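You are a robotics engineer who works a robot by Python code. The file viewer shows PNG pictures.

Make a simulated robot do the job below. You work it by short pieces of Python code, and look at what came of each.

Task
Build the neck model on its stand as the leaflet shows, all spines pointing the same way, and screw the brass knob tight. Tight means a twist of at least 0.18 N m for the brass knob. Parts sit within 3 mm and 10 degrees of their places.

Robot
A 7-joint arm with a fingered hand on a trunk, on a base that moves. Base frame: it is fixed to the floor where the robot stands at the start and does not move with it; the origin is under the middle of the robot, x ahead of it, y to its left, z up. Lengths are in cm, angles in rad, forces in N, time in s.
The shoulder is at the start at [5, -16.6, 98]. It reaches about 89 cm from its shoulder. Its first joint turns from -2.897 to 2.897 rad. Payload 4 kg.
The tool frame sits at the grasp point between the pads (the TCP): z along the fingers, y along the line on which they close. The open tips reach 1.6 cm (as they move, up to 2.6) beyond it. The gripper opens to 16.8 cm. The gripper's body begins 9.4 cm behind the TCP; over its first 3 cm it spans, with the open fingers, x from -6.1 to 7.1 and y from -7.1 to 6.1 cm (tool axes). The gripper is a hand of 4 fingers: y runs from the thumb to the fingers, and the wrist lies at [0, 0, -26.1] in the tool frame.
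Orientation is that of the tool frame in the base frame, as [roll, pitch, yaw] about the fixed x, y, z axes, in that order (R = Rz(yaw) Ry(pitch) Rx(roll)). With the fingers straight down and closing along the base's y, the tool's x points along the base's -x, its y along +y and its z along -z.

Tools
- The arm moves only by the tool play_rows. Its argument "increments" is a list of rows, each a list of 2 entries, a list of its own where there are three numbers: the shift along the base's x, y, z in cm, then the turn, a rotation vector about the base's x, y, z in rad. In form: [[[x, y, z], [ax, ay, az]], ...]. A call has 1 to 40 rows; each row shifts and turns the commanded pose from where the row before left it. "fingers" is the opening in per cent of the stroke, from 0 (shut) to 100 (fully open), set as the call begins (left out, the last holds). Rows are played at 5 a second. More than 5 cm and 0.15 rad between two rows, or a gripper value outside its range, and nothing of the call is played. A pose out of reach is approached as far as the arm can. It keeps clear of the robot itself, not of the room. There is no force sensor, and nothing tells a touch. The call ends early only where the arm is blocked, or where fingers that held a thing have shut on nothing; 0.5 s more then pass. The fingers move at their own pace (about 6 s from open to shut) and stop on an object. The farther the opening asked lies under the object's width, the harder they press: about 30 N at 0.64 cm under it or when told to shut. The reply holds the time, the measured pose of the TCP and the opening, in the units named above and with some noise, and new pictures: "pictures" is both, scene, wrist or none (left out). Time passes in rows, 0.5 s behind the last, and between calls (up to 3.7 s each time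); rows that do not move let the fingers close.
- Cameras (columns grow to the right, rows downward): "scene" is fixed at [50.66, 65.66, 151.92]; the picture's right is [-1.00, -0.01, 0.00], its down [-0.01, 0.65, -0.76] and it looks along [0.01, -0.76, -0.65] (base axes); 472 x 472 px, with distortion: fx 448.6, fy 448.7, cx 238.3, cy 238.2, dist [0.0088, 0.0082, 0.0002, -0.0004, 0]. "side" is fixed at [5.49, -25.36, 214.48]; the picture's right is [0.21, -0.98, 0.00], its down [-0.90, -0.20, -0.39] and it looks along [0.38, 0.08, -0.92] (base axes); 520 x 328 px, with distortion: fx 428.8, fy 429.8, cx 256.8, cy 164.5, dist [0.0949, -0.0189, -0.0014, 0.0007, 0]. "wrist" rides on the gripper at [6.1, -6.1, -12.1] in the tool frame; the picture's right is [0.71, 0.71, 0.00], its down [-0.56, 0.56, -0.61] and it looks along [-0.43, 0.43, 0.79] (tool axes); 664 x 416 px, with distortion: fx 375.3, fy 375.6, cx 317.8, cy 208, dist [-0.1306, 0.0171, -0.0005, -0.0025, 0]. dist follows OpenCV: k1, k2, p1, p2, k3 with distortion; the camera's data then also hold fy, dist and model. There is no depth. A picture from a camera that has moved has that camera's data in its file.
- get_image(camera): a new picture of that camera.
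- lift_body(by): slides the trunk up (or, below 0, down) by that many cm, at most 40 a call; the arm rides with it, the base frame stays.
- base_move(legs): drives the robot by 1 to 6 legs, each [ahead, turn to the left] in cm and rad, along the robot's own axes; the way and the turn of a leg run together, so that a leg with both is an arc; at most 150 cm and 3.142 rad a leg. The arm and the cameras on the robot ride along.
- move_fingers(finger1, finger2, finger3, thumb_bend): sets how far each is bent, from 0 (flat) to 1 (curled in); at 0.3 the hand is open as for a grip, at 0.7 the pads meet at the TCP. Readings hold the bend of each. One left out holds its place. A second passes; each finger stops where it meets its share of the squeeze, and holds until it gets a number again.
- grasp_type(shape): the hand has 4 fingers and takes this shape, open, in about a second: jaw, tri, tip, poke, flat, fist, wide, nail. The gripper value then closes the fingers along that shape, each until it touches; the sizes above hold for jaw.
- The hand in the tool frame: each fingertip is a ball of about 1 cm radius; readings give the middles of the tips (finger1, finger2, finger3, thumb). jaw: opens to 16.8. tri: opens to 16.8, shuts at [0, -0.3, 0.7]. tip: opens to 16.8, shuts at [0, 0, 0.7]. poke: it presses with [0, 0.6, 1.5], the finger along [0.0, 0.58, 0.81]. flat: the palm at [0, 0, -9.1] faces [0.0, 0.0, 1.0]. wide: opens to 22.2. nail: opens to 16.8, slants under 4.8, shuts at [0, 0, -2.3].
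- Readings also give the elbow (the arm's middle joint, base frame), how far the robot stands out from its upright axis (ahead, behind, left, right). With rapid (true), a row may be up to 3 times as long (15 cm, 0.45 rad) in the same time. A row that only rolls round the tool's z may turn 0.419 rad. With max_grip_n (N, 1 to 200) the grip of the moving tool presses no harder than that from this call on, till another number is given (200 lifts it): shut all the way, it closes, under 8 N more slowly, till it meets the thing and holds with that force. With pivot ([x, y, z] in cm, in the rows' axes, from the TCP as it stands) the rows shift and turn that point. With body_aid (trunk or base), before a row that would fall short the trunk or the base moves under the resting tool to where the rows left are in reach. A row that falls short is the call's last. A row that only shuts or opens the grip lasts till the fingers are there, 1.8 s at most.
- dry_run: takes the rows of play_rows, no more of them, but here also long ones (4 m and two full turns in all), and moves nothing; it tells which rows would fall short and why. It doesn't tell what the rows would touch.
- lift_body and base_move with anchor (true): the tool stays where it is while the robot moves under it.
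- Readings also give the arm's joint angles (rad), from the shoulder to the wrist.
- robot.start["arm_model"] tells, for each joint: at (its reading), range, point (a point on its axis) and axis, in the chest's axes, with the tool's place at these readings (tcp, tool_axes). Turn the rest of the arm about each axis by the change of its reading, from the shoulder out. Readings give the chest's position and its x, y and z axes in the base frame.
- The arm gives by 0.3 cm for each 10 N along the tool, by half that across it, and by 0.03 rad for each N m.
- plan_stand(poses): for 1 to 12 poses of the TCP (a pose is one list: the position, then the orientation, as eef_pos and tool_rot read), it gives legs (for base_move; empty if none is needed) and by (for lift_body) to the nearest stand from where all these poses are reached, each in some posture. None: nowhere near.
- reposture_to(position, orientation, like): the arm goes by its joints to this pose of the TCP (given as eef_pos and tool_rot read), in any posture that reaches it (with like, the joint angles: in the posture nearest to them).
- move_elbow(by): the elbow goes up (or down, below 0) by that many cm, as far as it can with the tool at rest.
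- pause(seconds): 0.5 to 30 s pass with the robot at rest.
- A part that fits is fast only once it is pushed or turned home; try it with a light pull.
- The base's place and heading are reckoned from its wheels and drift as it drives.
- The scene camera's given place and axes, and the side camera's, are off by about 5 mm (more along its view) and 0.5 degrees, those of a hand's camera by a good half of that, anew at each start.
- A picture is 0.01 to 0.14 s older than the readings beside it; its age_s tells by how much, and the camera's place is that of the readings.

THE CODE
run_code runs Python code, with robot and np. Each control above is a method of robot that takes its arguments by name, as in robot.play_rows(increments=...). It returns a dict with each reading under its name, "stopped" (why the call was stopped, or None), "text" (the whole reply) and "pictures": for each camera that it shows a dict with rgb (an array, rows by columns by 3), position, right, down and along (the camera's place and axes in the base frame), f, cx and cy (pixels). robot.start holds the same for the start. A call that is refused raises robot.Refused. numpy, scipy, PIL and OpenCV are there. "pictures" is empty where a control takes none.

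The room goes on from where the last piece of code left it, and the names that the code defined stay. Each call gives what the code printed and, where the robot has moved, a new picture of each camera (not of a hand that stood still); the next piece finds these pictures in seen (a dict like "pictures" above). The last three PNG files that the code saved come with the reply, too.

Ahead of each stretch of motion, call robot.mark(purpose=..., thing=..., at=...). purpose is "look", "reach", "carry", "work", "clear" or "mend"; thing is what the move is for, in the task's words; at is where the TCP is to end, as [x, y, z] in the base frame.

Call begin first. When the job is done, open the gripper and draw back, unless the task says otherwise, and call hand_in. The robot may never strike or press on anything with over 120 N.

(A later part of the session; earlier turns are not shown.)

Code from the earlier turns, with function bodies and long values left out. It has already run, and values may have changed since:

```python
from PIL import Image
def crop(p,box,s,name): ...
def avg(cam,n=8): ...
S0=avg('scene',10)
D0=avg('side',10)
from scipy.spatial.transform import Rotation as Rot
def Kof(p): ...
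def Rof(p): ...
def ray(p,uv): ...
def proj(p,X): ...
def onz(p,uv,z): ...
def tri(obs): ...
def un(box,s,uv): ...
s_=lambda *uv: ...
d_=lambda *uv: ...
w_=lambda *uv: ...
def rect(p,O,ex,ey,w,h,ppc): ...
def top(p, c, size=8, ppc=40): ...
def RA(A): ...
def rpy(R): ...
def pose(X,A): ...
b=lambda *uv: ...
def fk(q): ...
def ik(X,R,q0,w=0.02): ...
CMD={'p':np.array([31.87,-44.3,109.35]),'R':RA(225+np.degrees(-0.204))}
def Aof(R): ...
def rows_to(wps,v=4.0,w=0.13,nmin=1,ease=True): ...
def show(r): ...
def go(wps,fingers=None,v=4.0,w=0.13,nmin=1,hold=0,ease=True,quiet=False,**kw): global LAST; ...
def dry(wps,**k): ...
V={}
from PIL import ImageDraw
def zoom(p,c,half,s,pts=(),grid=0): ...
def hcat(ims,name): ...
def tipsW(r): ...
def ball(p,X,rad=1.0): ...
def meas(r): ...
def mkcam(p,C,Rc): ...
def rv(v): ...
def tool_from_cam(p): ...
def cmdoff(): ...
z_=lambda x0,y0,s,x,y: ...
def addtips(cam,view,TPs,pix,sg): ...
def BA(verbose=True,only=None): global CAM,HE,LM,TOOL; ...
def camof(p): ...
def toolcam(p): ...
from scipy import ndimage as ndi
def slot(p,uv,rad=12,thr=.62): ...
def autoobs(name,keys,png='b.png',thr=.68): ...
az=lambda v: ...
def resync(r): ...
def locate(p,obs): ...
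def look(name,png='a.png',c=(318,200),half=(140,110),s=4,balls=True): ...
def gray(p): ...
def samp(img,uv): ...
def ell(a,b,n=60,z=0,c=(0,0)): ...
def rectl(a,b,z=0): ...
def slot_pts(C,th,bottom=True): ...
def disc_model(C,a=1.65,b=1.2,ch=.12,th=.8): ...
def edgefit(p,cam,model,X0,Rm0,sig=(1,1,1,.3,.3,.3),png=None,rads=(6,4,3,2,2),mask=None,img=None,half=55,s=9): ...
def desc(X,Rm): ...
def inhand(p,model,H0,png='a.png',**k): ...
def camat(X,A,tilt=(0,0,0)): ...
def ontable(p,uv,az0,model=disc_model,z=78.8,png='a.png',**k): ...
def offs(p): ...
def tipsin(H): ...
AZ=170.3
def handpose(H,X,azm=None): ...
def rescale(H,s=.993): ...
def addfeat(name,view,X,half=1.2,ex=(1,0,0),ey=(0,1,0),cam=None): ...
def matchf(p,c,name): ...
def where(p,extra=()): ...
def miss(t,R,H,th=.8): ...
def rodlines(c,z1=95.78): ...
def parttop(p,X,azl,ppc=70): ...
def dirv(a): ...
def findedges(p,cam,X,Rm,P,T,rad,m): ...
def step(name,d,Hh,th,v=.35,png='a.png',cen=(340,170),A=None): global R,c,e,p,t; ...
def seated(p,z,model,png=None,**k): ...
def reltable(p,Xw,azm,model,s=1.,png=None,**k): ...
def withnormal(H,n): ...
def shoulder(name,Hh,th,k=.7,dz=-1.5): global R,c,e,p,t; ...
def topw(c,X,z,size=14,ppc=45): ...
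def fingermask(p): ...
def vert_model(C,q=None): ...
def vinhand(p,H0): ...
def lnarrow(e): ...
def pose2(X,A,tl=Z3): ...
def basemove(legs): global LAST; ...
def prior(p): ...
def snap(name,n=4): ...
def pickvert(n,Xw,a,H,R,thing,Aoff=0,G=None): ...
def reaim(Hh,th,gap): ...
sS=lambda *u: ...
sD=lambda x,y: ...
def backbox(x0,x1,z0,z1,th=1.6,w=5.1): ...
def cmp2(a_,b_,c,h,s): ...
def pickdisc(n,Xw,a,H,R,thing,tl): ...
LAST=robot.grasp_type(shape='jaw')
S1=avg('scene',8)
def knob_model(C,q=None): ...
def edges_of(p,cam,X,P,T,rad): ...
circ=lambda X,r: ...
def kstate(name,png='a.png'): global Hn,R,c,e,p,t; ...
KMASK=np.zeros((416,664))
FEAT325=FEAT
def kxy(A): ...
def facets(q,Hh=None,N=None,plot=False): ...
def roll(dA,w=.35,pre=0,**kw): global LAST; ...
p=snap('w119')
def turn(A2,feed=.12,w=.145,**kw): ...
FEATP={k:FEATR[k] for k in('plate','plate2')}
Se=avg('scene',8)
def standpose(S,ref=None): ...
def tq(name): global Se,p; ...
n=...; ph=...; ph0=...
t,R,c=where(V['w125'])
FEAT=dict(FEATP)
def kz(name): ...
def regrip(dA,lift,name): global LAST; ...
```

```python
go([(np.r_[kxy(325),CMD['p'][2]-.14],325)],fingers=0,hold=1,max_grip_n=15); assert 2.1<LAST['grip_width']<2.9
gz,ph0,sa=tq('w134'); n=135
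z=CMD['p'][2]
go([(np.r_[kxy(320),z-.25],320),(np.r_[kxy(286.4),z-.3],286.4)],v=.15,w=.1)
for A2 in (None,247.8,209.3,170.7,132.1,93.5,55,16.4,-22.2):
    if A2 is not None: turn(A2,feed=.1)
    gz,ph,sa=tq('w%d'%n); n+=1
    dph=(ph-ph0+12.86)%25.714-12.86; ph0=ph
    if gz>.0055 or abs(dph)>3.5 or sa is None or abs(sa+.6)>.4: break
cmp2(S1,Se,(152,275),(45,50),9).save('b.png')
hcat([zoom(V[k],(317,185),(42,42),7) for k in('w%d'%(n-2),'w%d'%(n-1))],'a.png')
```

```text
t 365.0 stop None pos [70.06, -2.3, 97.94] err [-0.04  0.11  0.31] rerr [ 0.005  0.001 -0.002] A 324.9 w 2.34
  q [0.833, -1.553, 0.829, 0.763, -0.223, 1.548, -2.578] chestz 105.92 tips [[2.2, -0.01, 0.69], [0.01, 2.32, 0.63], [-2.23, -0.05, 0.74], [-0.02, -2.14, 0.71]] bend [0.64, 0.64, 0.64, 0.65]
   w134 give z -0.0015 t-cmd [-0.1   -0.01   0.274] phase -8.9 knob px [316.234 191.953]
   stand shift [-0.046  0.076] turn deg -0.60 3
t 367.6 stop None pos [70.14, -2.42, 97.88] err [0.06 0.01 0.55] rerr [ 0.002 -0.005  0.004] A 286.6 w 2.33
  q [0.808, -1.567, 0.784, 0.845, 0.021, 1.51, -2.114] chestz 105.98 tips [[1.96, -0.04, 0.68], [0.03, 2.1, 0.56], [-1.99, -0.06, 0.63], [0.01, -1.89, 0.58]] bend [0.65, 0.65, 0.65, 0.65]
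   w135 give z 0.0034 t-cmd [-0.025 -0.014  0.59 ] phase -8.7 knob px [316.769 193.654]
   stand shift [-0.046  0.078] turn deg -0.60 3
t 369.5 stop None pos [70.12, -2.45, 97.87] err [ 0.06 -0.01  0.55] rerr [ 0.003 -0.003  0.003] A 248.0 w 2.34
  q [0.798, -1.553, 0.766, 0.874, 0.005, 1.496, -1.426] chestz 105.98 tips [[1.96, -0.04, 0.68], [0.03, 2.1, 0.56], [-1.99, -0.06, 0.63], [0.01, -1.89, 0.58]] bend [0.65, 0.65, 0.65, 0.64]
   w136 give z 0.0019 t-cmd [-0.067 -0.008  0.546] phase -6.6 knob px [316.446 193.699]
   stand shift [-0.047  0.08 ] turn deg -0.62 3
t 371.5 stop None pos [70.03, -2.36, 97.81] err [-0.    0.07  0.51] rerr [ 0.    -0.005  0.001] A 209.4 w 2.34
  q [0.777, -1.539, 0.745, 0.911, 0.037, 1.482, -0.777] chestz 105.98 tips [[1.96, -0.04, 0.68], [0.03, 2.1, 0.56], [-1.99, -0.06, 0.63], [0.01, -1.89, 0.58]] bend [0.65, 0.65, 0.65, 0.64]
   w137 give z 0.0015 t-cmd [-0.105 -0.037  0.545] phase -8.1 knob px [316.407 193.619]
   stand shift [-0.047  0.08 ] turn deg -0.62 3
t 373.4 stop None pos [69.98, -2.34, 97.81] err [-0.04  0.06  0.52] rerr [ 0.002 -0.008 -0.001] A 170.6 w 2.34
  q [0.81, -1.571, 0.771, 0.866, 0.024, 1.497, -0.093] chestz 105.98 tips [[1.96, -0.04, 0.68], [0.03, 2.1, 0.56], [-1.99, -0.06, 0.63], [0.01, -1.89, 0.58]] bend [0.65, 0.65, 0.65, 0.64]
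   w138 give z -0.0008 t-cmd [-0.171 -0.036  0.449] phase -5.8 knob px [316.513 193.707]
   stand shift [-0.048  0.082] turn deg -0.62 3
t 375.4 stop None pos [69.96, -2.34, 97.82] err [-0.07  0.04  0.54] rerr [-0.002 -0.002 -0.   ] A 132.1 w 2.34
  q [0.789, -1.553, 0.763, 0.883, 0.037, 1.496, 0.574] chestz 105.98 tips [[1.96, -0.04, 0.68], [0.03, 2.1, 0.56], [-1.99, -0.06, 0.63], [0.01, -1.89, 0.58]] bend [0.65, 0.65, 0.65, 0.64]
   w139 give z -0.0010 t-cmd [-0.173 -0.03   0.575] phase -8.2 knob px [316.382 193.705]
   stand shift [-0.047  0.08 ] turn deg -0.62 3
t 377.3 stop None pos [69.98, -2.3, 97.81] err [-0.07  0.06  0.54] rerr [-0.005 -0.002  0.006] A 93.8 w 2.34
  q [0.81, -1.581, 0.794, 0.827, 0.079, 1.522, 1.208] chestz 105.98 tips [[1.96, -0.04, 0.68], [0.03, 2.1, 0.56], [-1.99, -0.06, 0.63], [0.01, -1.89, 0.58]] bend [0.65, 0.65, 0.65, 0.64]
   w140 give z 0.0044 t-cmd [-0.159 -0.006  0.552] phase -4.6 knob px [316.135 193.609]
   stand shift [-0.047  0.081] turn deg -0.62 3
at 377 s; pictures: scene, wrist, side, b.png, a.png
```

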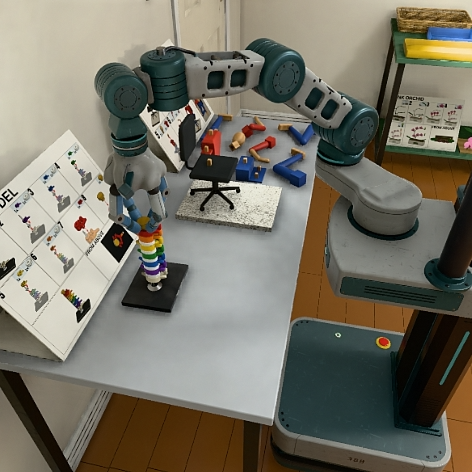

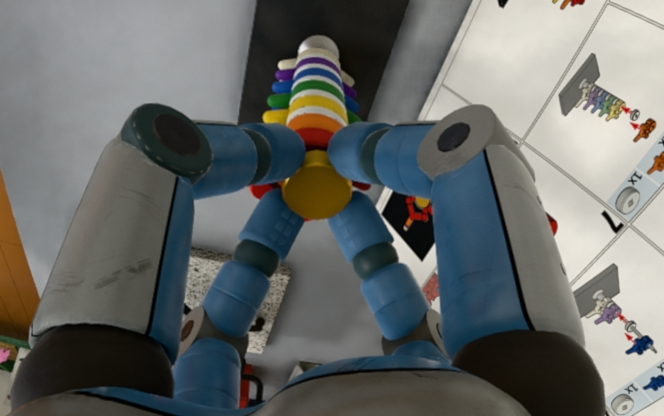

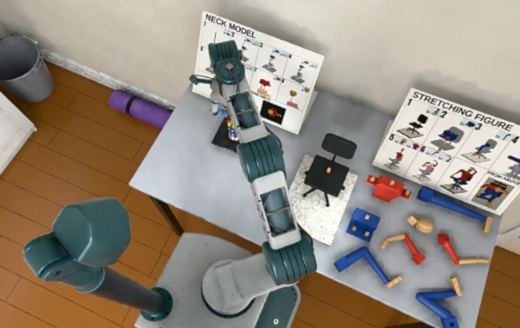

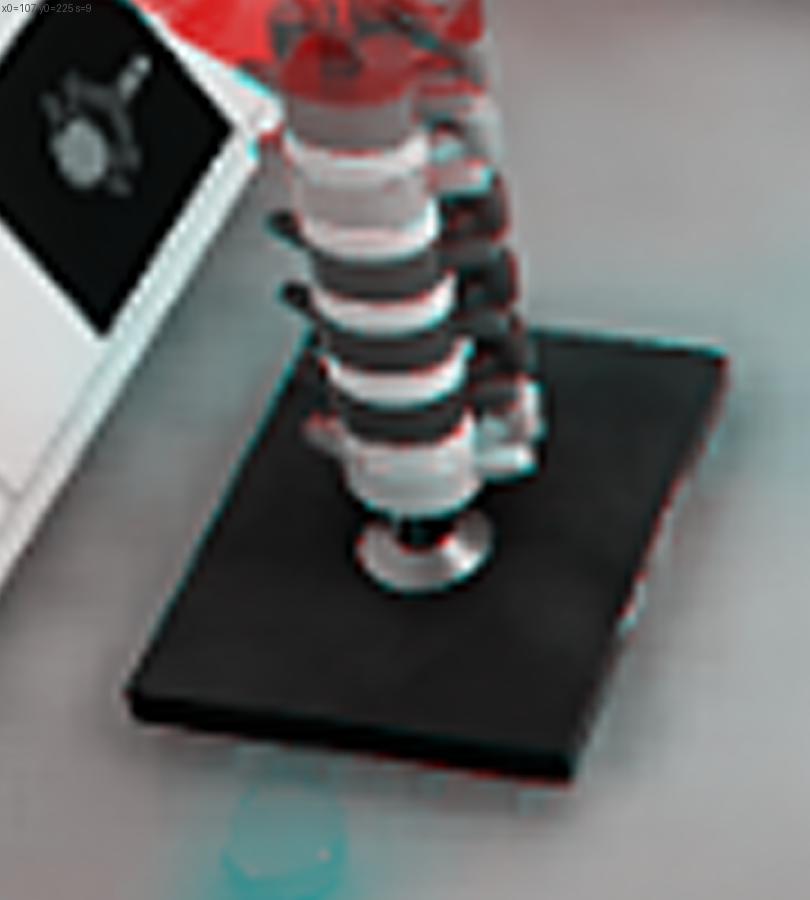

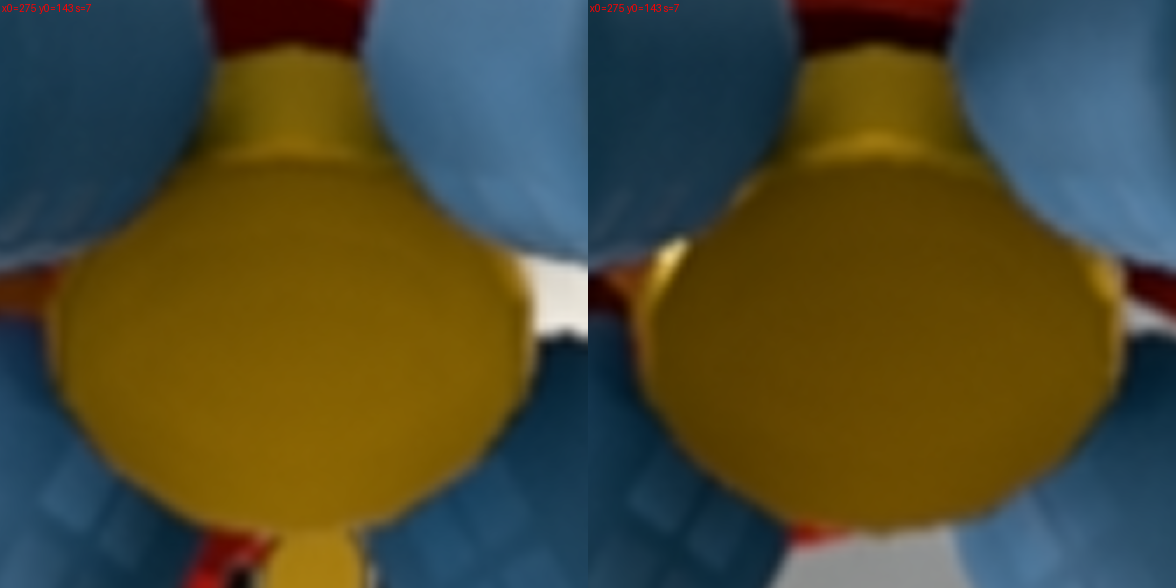

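```python
for A2 in (29.2,-35):
    turn(A2,feed=.1)
    gz,ph,sa=tq('w%d'%n); n+=1
    dph=(ph+7+12.86)%25.714-12.86
    if gz>.0065 or abs(dph)>4 or sa is None or abs(sa+.6)>.4: break
if CMD['A']<-30: kz('w134'); kz('w%d'%(n-1))
cmp2(S1,Se,(152,275),(45,50),9).save('b.png')
hcat([zoom(V[k],(317,185),(42,42),7) for k in('w%d'%(n-2),'w%d'%(n-1))],'a.png')
```

```text
t 379.9 stop None pos [70.04, -2.3, 97.86] err [-0.05  0.07  0.61] rerr [-0.002 -0.001  0.009] A 29.7 w 2.34
  q [0.852, -1.635, 0.857, 0.721, 0.169, 1.566, 2.246] chestz 106.1 tips [[1.96, -0.04, 0.68], [0.03, 2.1, 0.56], [-1.99, -0.06, 0.63], [0.01, -1.89, 0.58]] bend [0.65, 0.65, 0.65, 0.64]
   w141 give z 0.0079 t-cmd [-0.127  0.08   0.564] phase -6.2 knob px [316.727 193.49 ]
   stand shift [-0.056  0.085] turn deg -0.67 3
at 380 s; pictures: scene, wrist, side, b.png, a.png
```

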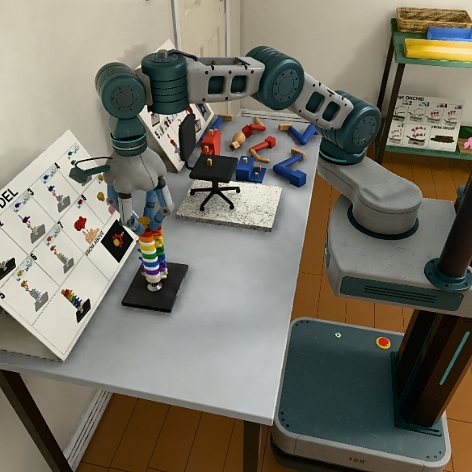

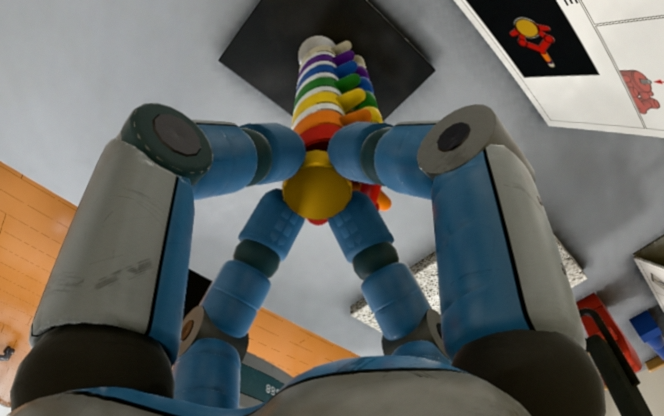

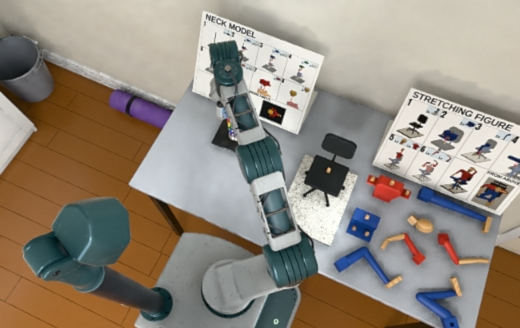

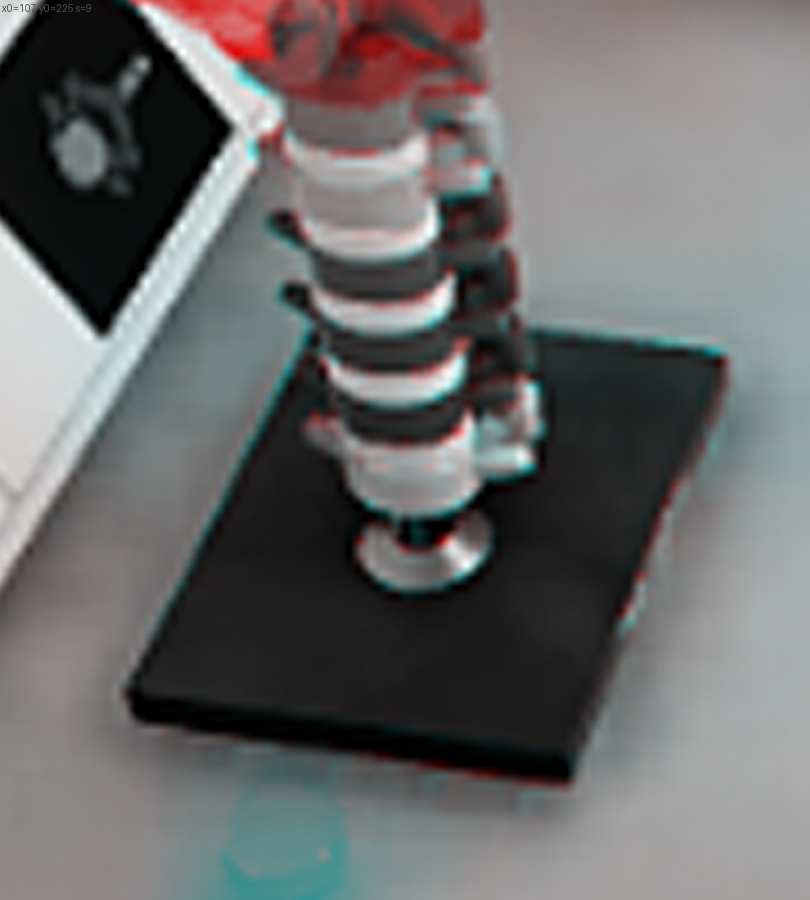

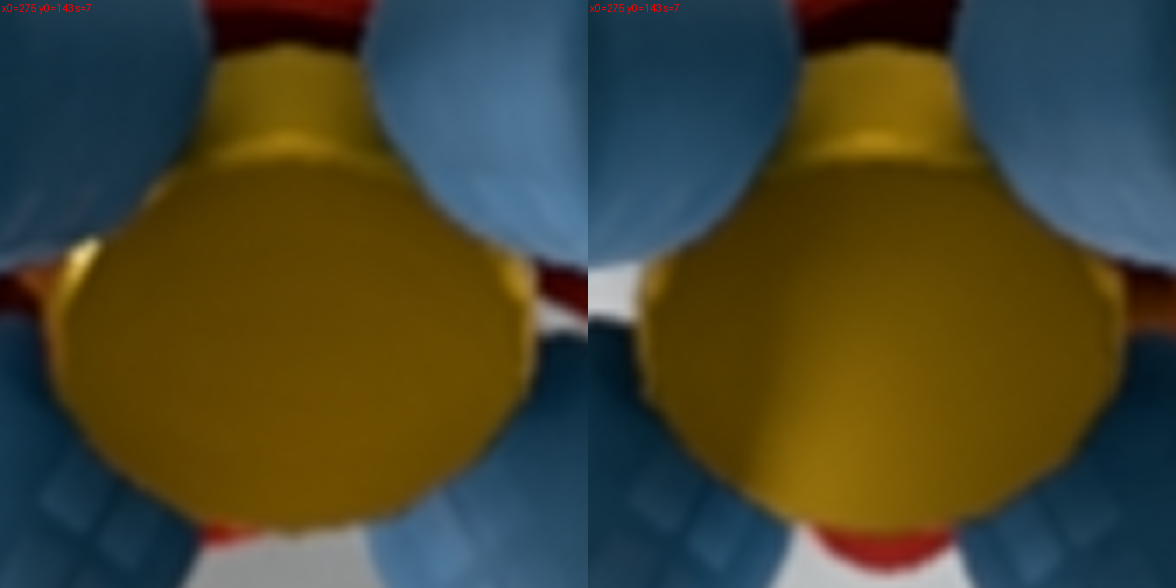

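```python
turn(16.3,feed=.8)
gz,ph,sa=tq('w%d'%n); n+=1
cmp2(V['w140']['S'],Se,(152,275),(45,50),9).save('b.png')
hcat([zoom(V[k],(317,185),(42,42),7) for k in('w%d'%(n-2),'w%d'%(n-1))],'a.png')
```

```text
t 380.8 stop None pos [70.05, -2.28, 97.85] err [-0.05  0.1   0.62] rerr [ 0.001 -0.     0.012] A 17.0 w 2.4
  q [0.852, -1.651, 0.867, 0.703, 0.284, 1.571, 2.368] chestz 106.1 tips [[1.96, -0.04, 0.68], [0.03, 2.1, 0.56], [-1.99, -0.06, 0.63], [0.01, -1.89, 0.58]] bend [0.65, 0.65, 0.65, 0.64]
   w142 give z 0.0119 t-cmd [-0.108  0.117  0.575] phase -4.1 knob px [316.641 193.752]
   stand shift [-0.056  0.085] turn deg -0.67 3
at 381 s; pictures: scene, wrist, side, b.png, a.png
```

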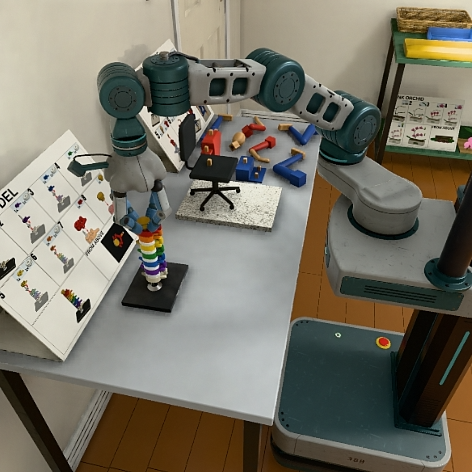

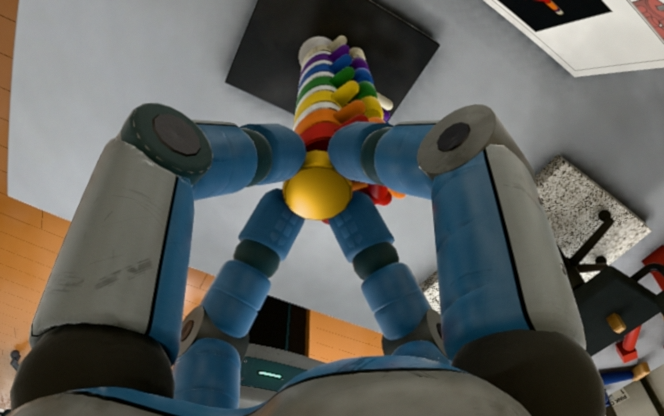

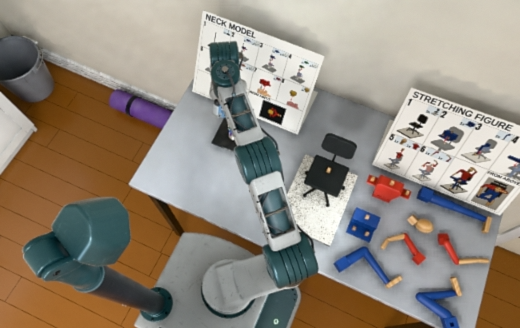

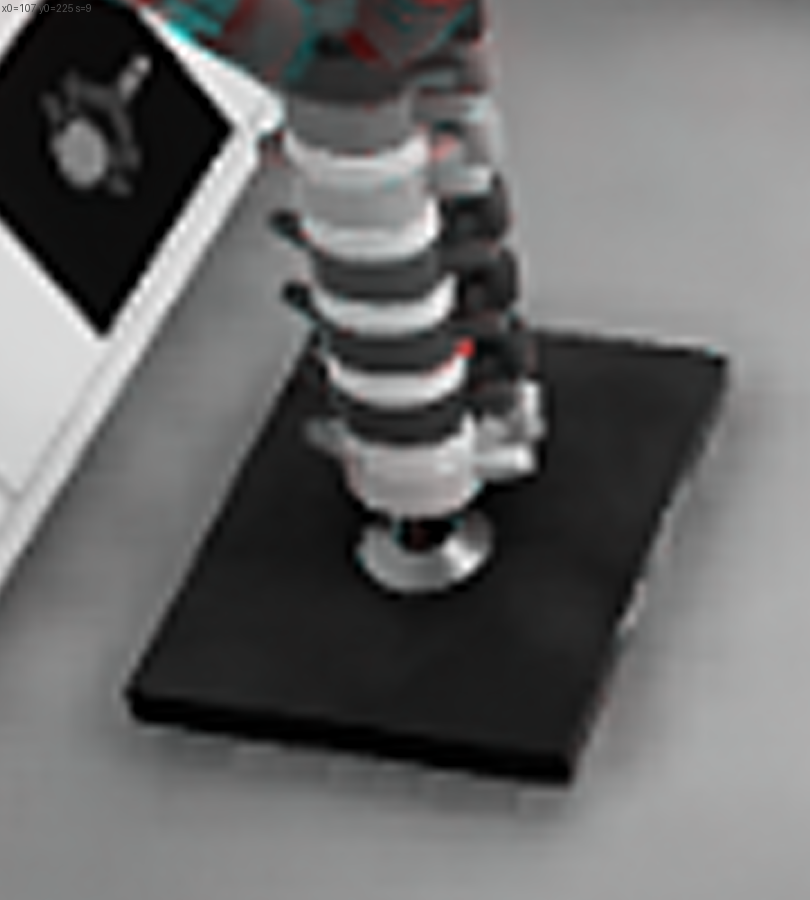

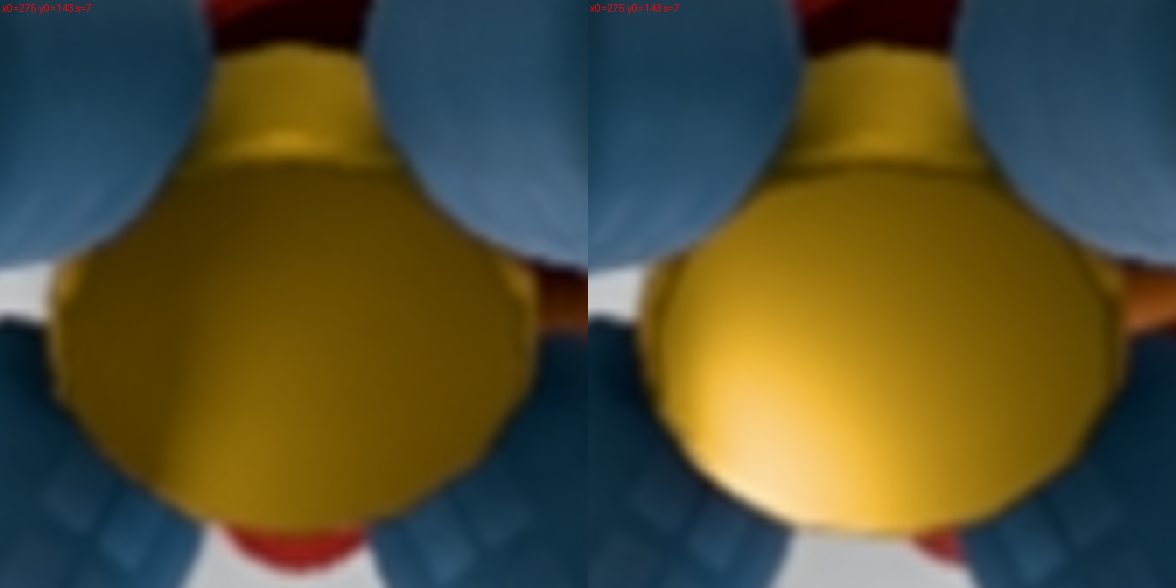

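```python
turn(6.3,feed=.8)
gz,ph,sa=tq('w%d'%n); n+=1
cmp2(V['w140']['S'],Se,(152,275),(45,50),9).save('b.png')
hcat([zoom(V[k],(317,185),(42,42),7) for k in('w%d'%(n-2),'w%d'%(n-1))],'a.png')
```

```text
t 381.8 stop None pos [70.08, -2.2, 97.9] err [-0.02  0.18  0.7 ] rerr [0.003 0.001 0.012] A 7.0 w 2.41
  q [0.841, -1.653, 0.873, 0.693, 0.377, 1.576, 2.463] chestz 106.1 tips [[1.96, -0.04, 0.68], [0.03, 2.25, 0.74], [-1.99, -0.06, 0.63], [-0.03, -1.89, 0.54]] bend [0.65, 0.64, 0.65, 0.64]
   w143 give z 0.0120 t-cmd [-0.111  0.123  0.612] phase -1.8 knob px [318.184 194.652]
   stand shift [-0.056  0.084] turn deg -0.67 3
at 382 s; pictures: scene, wrist, side, b.png, a.png
```

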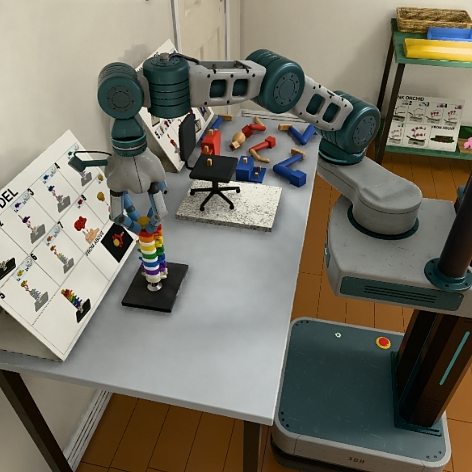

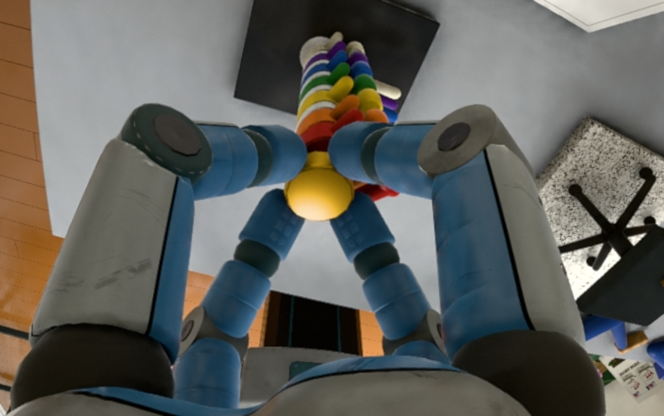

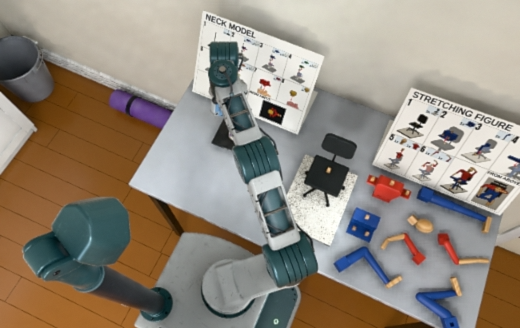

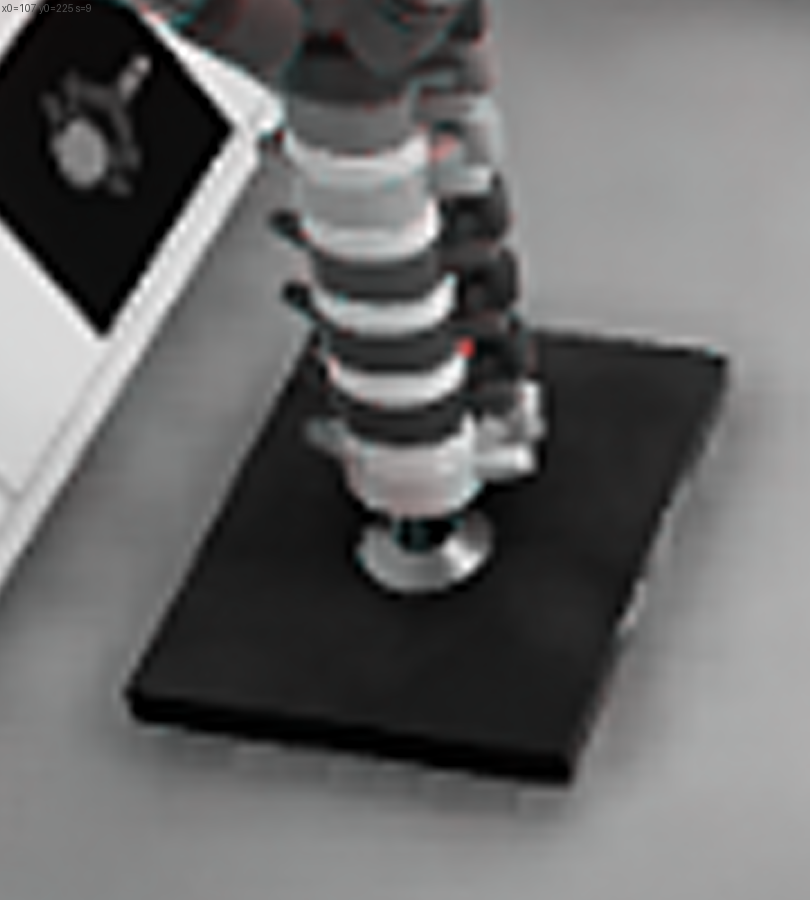

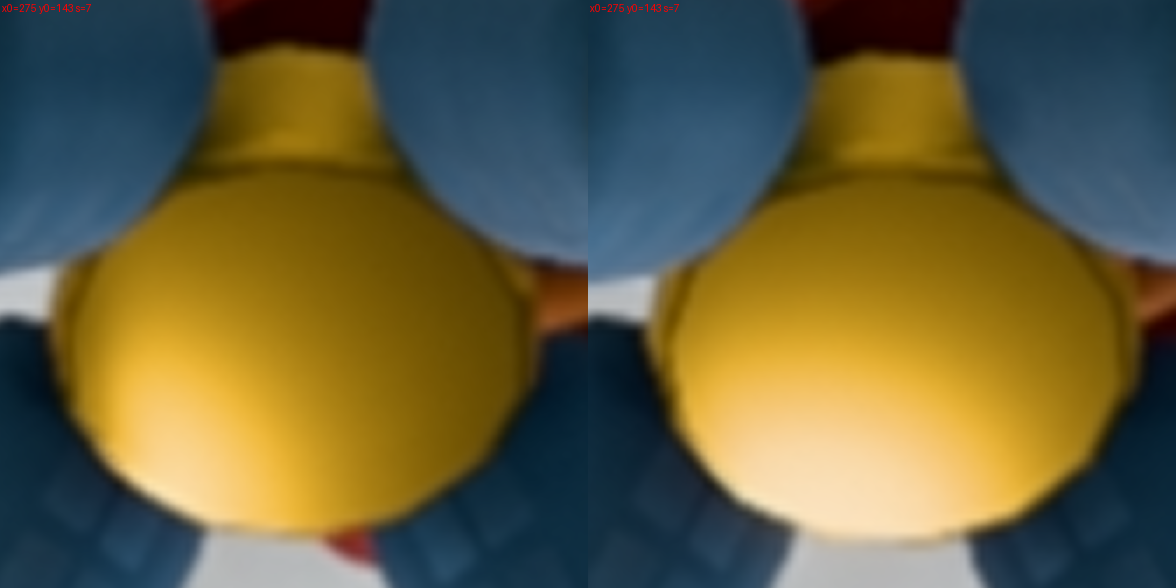

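```python
q=V['w143']; c=camof(q); CAM['w143']=c; FEAT={}
addfeat('a','w143',onz(c,[235,97],78.9),half=.8); addfeat('b','w143',onz(c,[439,23],78.9),half=.9)
addfeat('pl','w143',onz(c,[590,130],79.6),half=1.2); addfeat('tb','w143',onz(c,[52,234],77.9),half=2); addfeat('lf','w143',onz(c,[585,30],78),half=1.)
ta,Ra,_=where(q)
robot.mark(purpose='clear',thing='brass knob',at=[56,-4,108])
go([(CMD['p']+[0,0,.25],CMD['A'])],fingers=32,hold=2,max_grip_n=200)
tq('w144'); tb,Rb,_=where(p); sb=Rot.from_matrix(Rb@Ra.T).as_rotvec(); print('spring-back',sb,'N m',-sb[2]/.03)
zoom(p,(330,135),(95,105),5).save('a.png')
```

```text
feat [('a', [-0.0, -0.0]), ('b', [0.0, -0.0]), ('pl', [-0.0, -0.0]), ('tb', [0.0, 0.0]), ('lf', [0.0, 0.0])] t [69.989 -2.261 97.816] prior d [-0.  0.  0.]
t 382.8 stop None pos [70.03, -2.28, 97.94] err [-0.07  0.1   0.49] rerr [ 0.001  0.003 -0.002] A 6.2 w 5.44
  q [0.838, -1.649, 0.869, 0.695, 0.384, 1.58, 2.468] chestz 106.1 tips [[3.72, 0.03, 0.62], [0.01, 3.6, 0.68], [-3.64, 0.03, 0.71], [0.03, -3.71, 0.7]] bend [0.57, 0.57, 0.57, 0.57]
   w144 give z -0.0023 t-cmd [-0.196  0.09   0.473] phase 2.9 knob px [315.817 192.856]
   stand shift [-0.056  0.083] turn deg -0.67 3
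feat [('b', [0.0, -0.1]), ('pl', [-0.0, -0.1]), ('lf', [0.0, 0.1])] t [69.972 -2.328 97.915] prior d [ 0.067 -0.035 -0.012]
spring-back [-0.001  0.002 -0.014] N m 0.47067603296824884
at 383 s; pictures: scene, wrist, side, a.png
```

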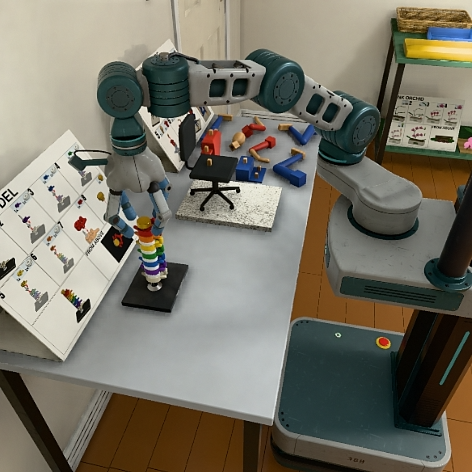

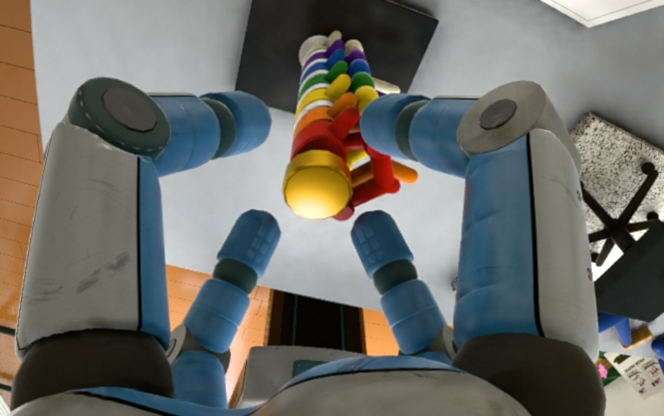

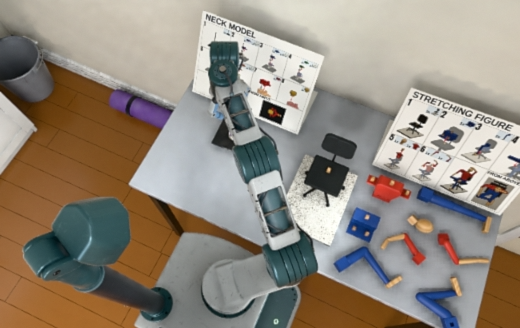

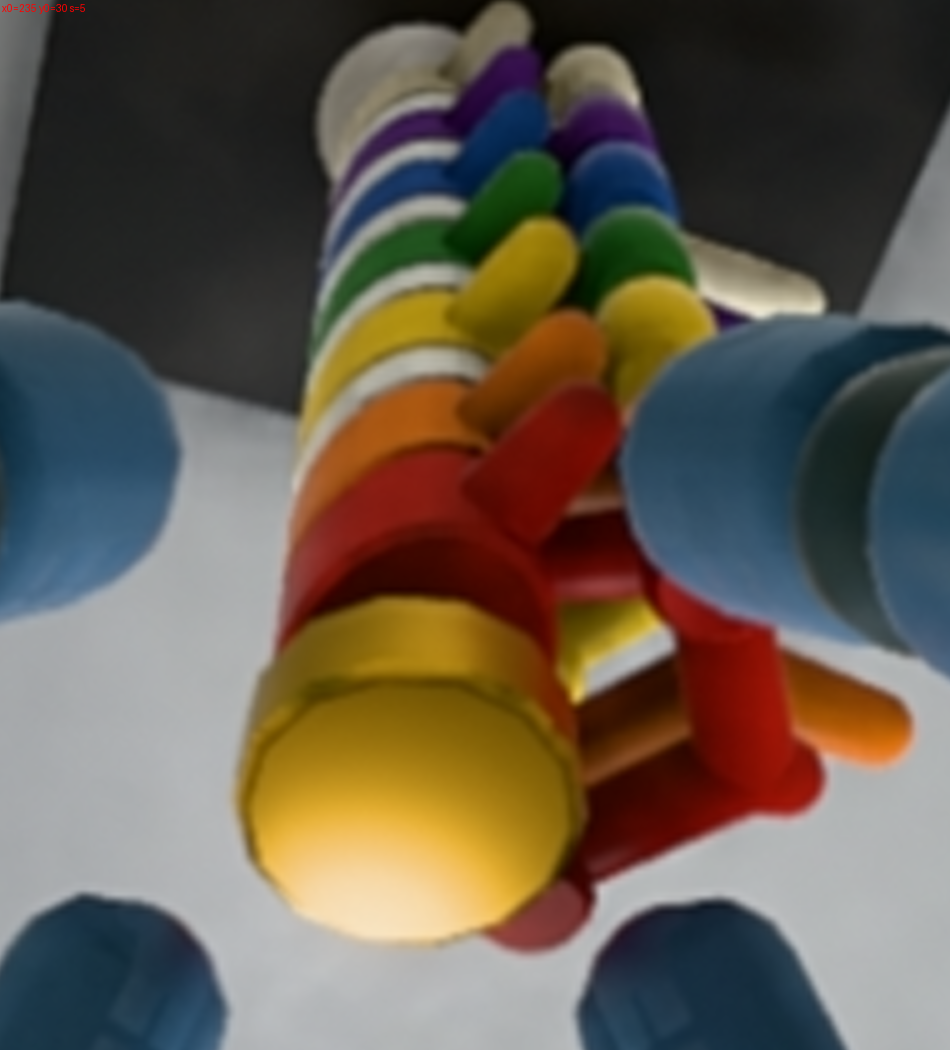

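```python
t,R,c=where(p)
X,Rm,i=edgefit(p,c,vert_model,np.array([70.0,-2.40,95.85]),rv([0,0,np.radians(AZ-4)]),sig=(.1,.1,.1,.02,.02,.15),png='a.png',half=70,s=7,
   mask=np.maximum(fingermask(p),ndi.binary_dilation((p['f32'][...,1]>.55*p['f32'][...,0])&(p['f32'][...,2]<.45*p['f32'][...,0])&(np.arange(416)[:,None]>148)&(np.arange(664)[None]<352)|(np.hypot(np.arange(416)[:,None]-190,np.arange(664)[None]-316)<33),iterations=3)))
print(desc(X,Rm),i)
X0=np.array([70.0,-2.40,0])
for nm,u,z in(('bone',(235+810/5,30+297/5),81.9),('orange',(235+880/5,30+730/5),93.6),('red',(235+785/5,30+775/5),95.1)):
    Y=onz(c,u,z); print(nm,Y,'spine az %.1f'%(az(Y-X0)%360))
hcat([zoom(V[k],(325,85),(85,85),4) for k in('w136','w137')],'b.png')
```

```text
feat [('b', [0.0, -0.1]), ('pl', [-0.0, -0.1]), ('lf', [0.0, 0.1])] t [69.972 -2.328 97.915] prior d [ 0.067 -0.035 -0.012]
X [69.819 -2.399 95.805] az 163.9 normal [0.014 0.002] {'n': 51, 'med': 0.19, 'sd': array([0.025, 0.012, 0.056, 0.01 , 0.008, 0.003])}
bone [68.801 -8.54  81.9  ] spine az 258.9
orange [68.474 -7.394 93.6  ] spine az 253.0
red [68.802 -6.07  95.1  ] spine az 251.9
at 383 s; pictures: a.png, b.png
```

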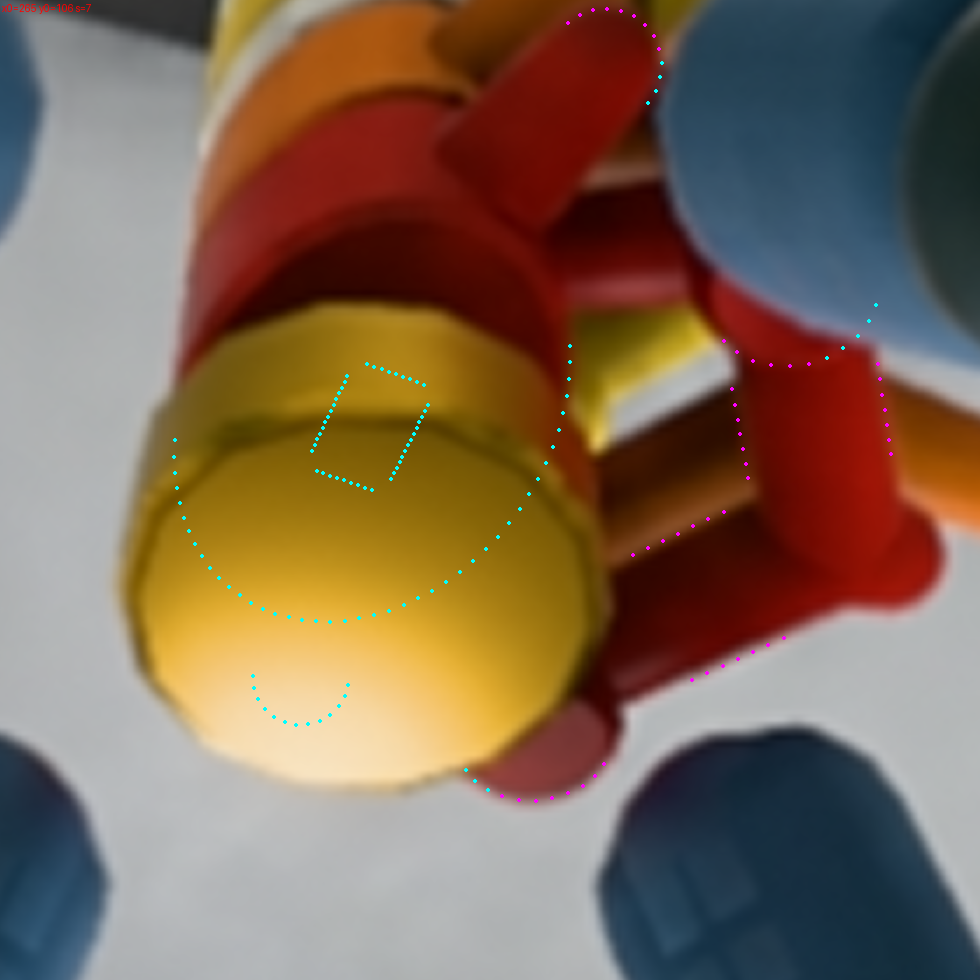

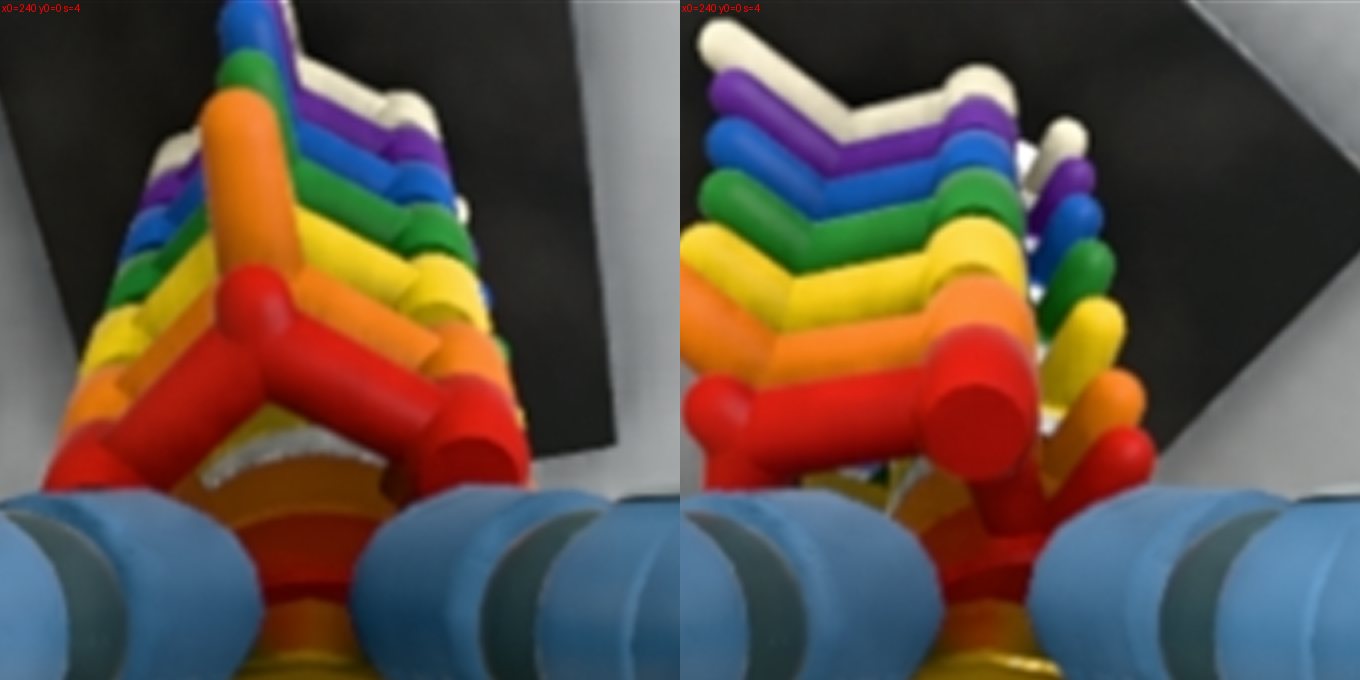

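```python
ims=[]
for k,cc,X0 in (('w118',CAM['w118'],np.array([70.08,-2.47,0])),('w144',c,np.array([69.96,-2.36,0]))):
    cc=dict(cc); cc['f32']=V[k]['f32']; cc['rgb']=V[k]['rgb']
    ppc=60; size=12; a_=(np.arange(size*ppc)-size*ppc/2)/ppc; uu,vv=np.meshgrid(a_,a_)
    ex=dirv(AZ-(0 if k=='w118' else .67)); ey=dirv(AZ+90-(0 if k=='w118' else .67))
    P=X0+[0,0,95.15]+uu[...,None]*ex+(-vv[...,None]+2)*ey; U=proj(cc,P)
    im=Image.fromarray(np.clip(np.dstack([samp(V[k]['f32'][...,j],U) for j in range(3)]),0,255).astype(np.uint8)); d=ImageDraw.Draw(im)
    o=(size*ppc/2,size*ppc/2+2*ppc)
    for ang in (-10,-5,0,5,10): d.line([o,(o[0]+400*np.sin(np.radians(ang)),o[1]-400*np.cos(np.radians(ang)))],fill=(255,255,255) if ang==0 else (0,255,255))
    ims.append(im)
hcat(ims,'a.png')
```

```text
at 383 s; pictures: a.png
```

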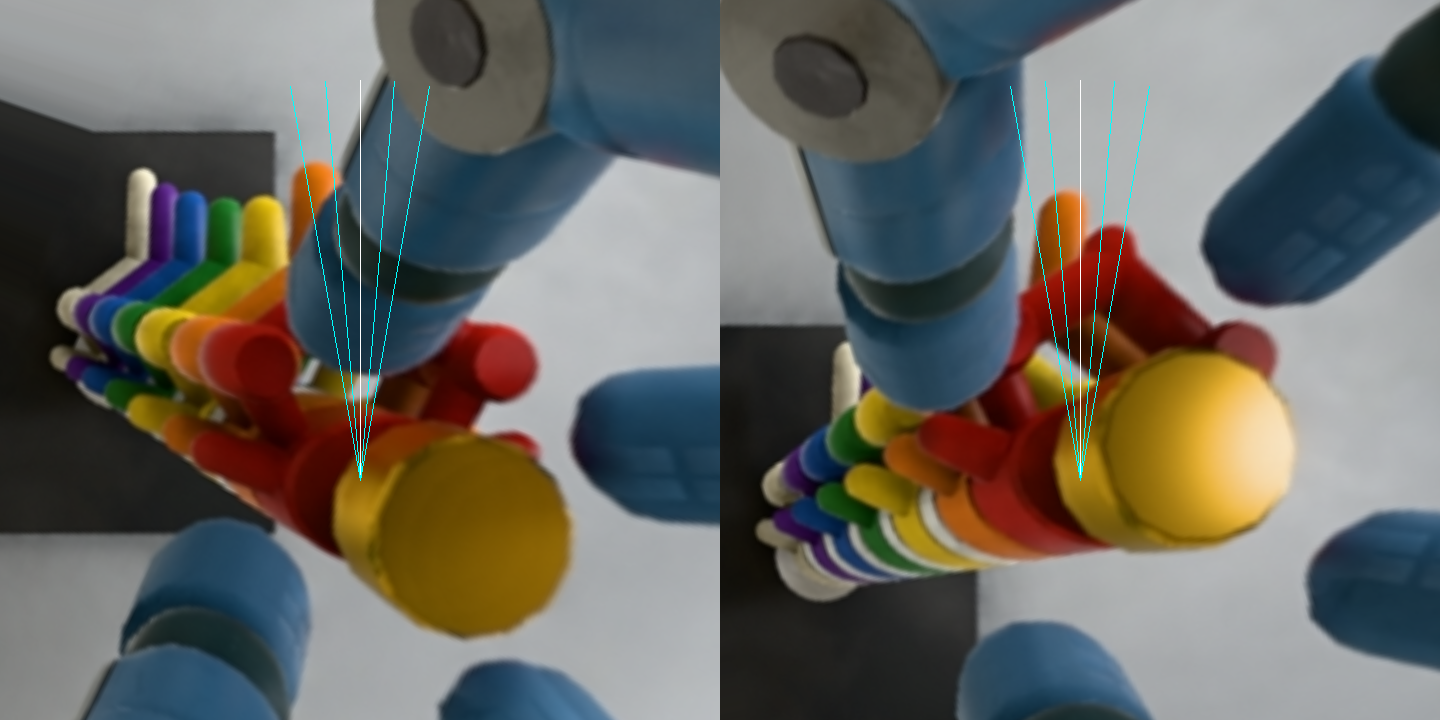

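```python
wps=[(np.r_[CMD['p'][:2],101.5],CMD['A']),(np.r_[66,-3,105],CMD['A']),(np.r_[54,-5,107],CMD['A'])]
dry(wps,v=2)
robot.mark(purpose='clear',thing='neck model',at=[54,-5,107])
go(wps,v=2,fingers=100)
Sf=avg('scene',8); Df=avg('side',8); standpose(Sf,S0)
hcat([zoom(Sf,(152,262),(45,55),8),zoom(Df,(238,125),(32,36),12)],'a.png')
hcat([cmp2(S0,Sf,(170,200),(170,170),2),cmp2(D0,Df,(330,170),(190,170),2)],'b.png')
```

```text
14 every row is in reach
fingertips at the last pose, as now bent (base frame): [[56.9, -7.3, 106.7], [51.7, -7.7, 106.7], [51.2, -2.7, 106.7], [56.3, -2.1, 106.7]]
t 386.1 stop None pos [53.99, -4.97, 107.53] err [-0.01  0.03  0.53] rerr [ 0.001  0.003 -0.002] A 6.2 w 16.75
  q [1.063, -2.061, 0.325, 1.243, 0.546, 1.576, 2.492] chestz 106.1 tips [[9.32, 0.05, 0.58], [-0.02, 9.44, 0.64], [-9.37, 0.05, 0.67], [-0.09, -9.41, 0.7]] bend [0.3, 0.3, 0.3, 0.3]
   stand shift [-0.07   0.078] turn deg -0.72 3
at 386 s; pictures: scene, wrist, side, a.png, b.png
```

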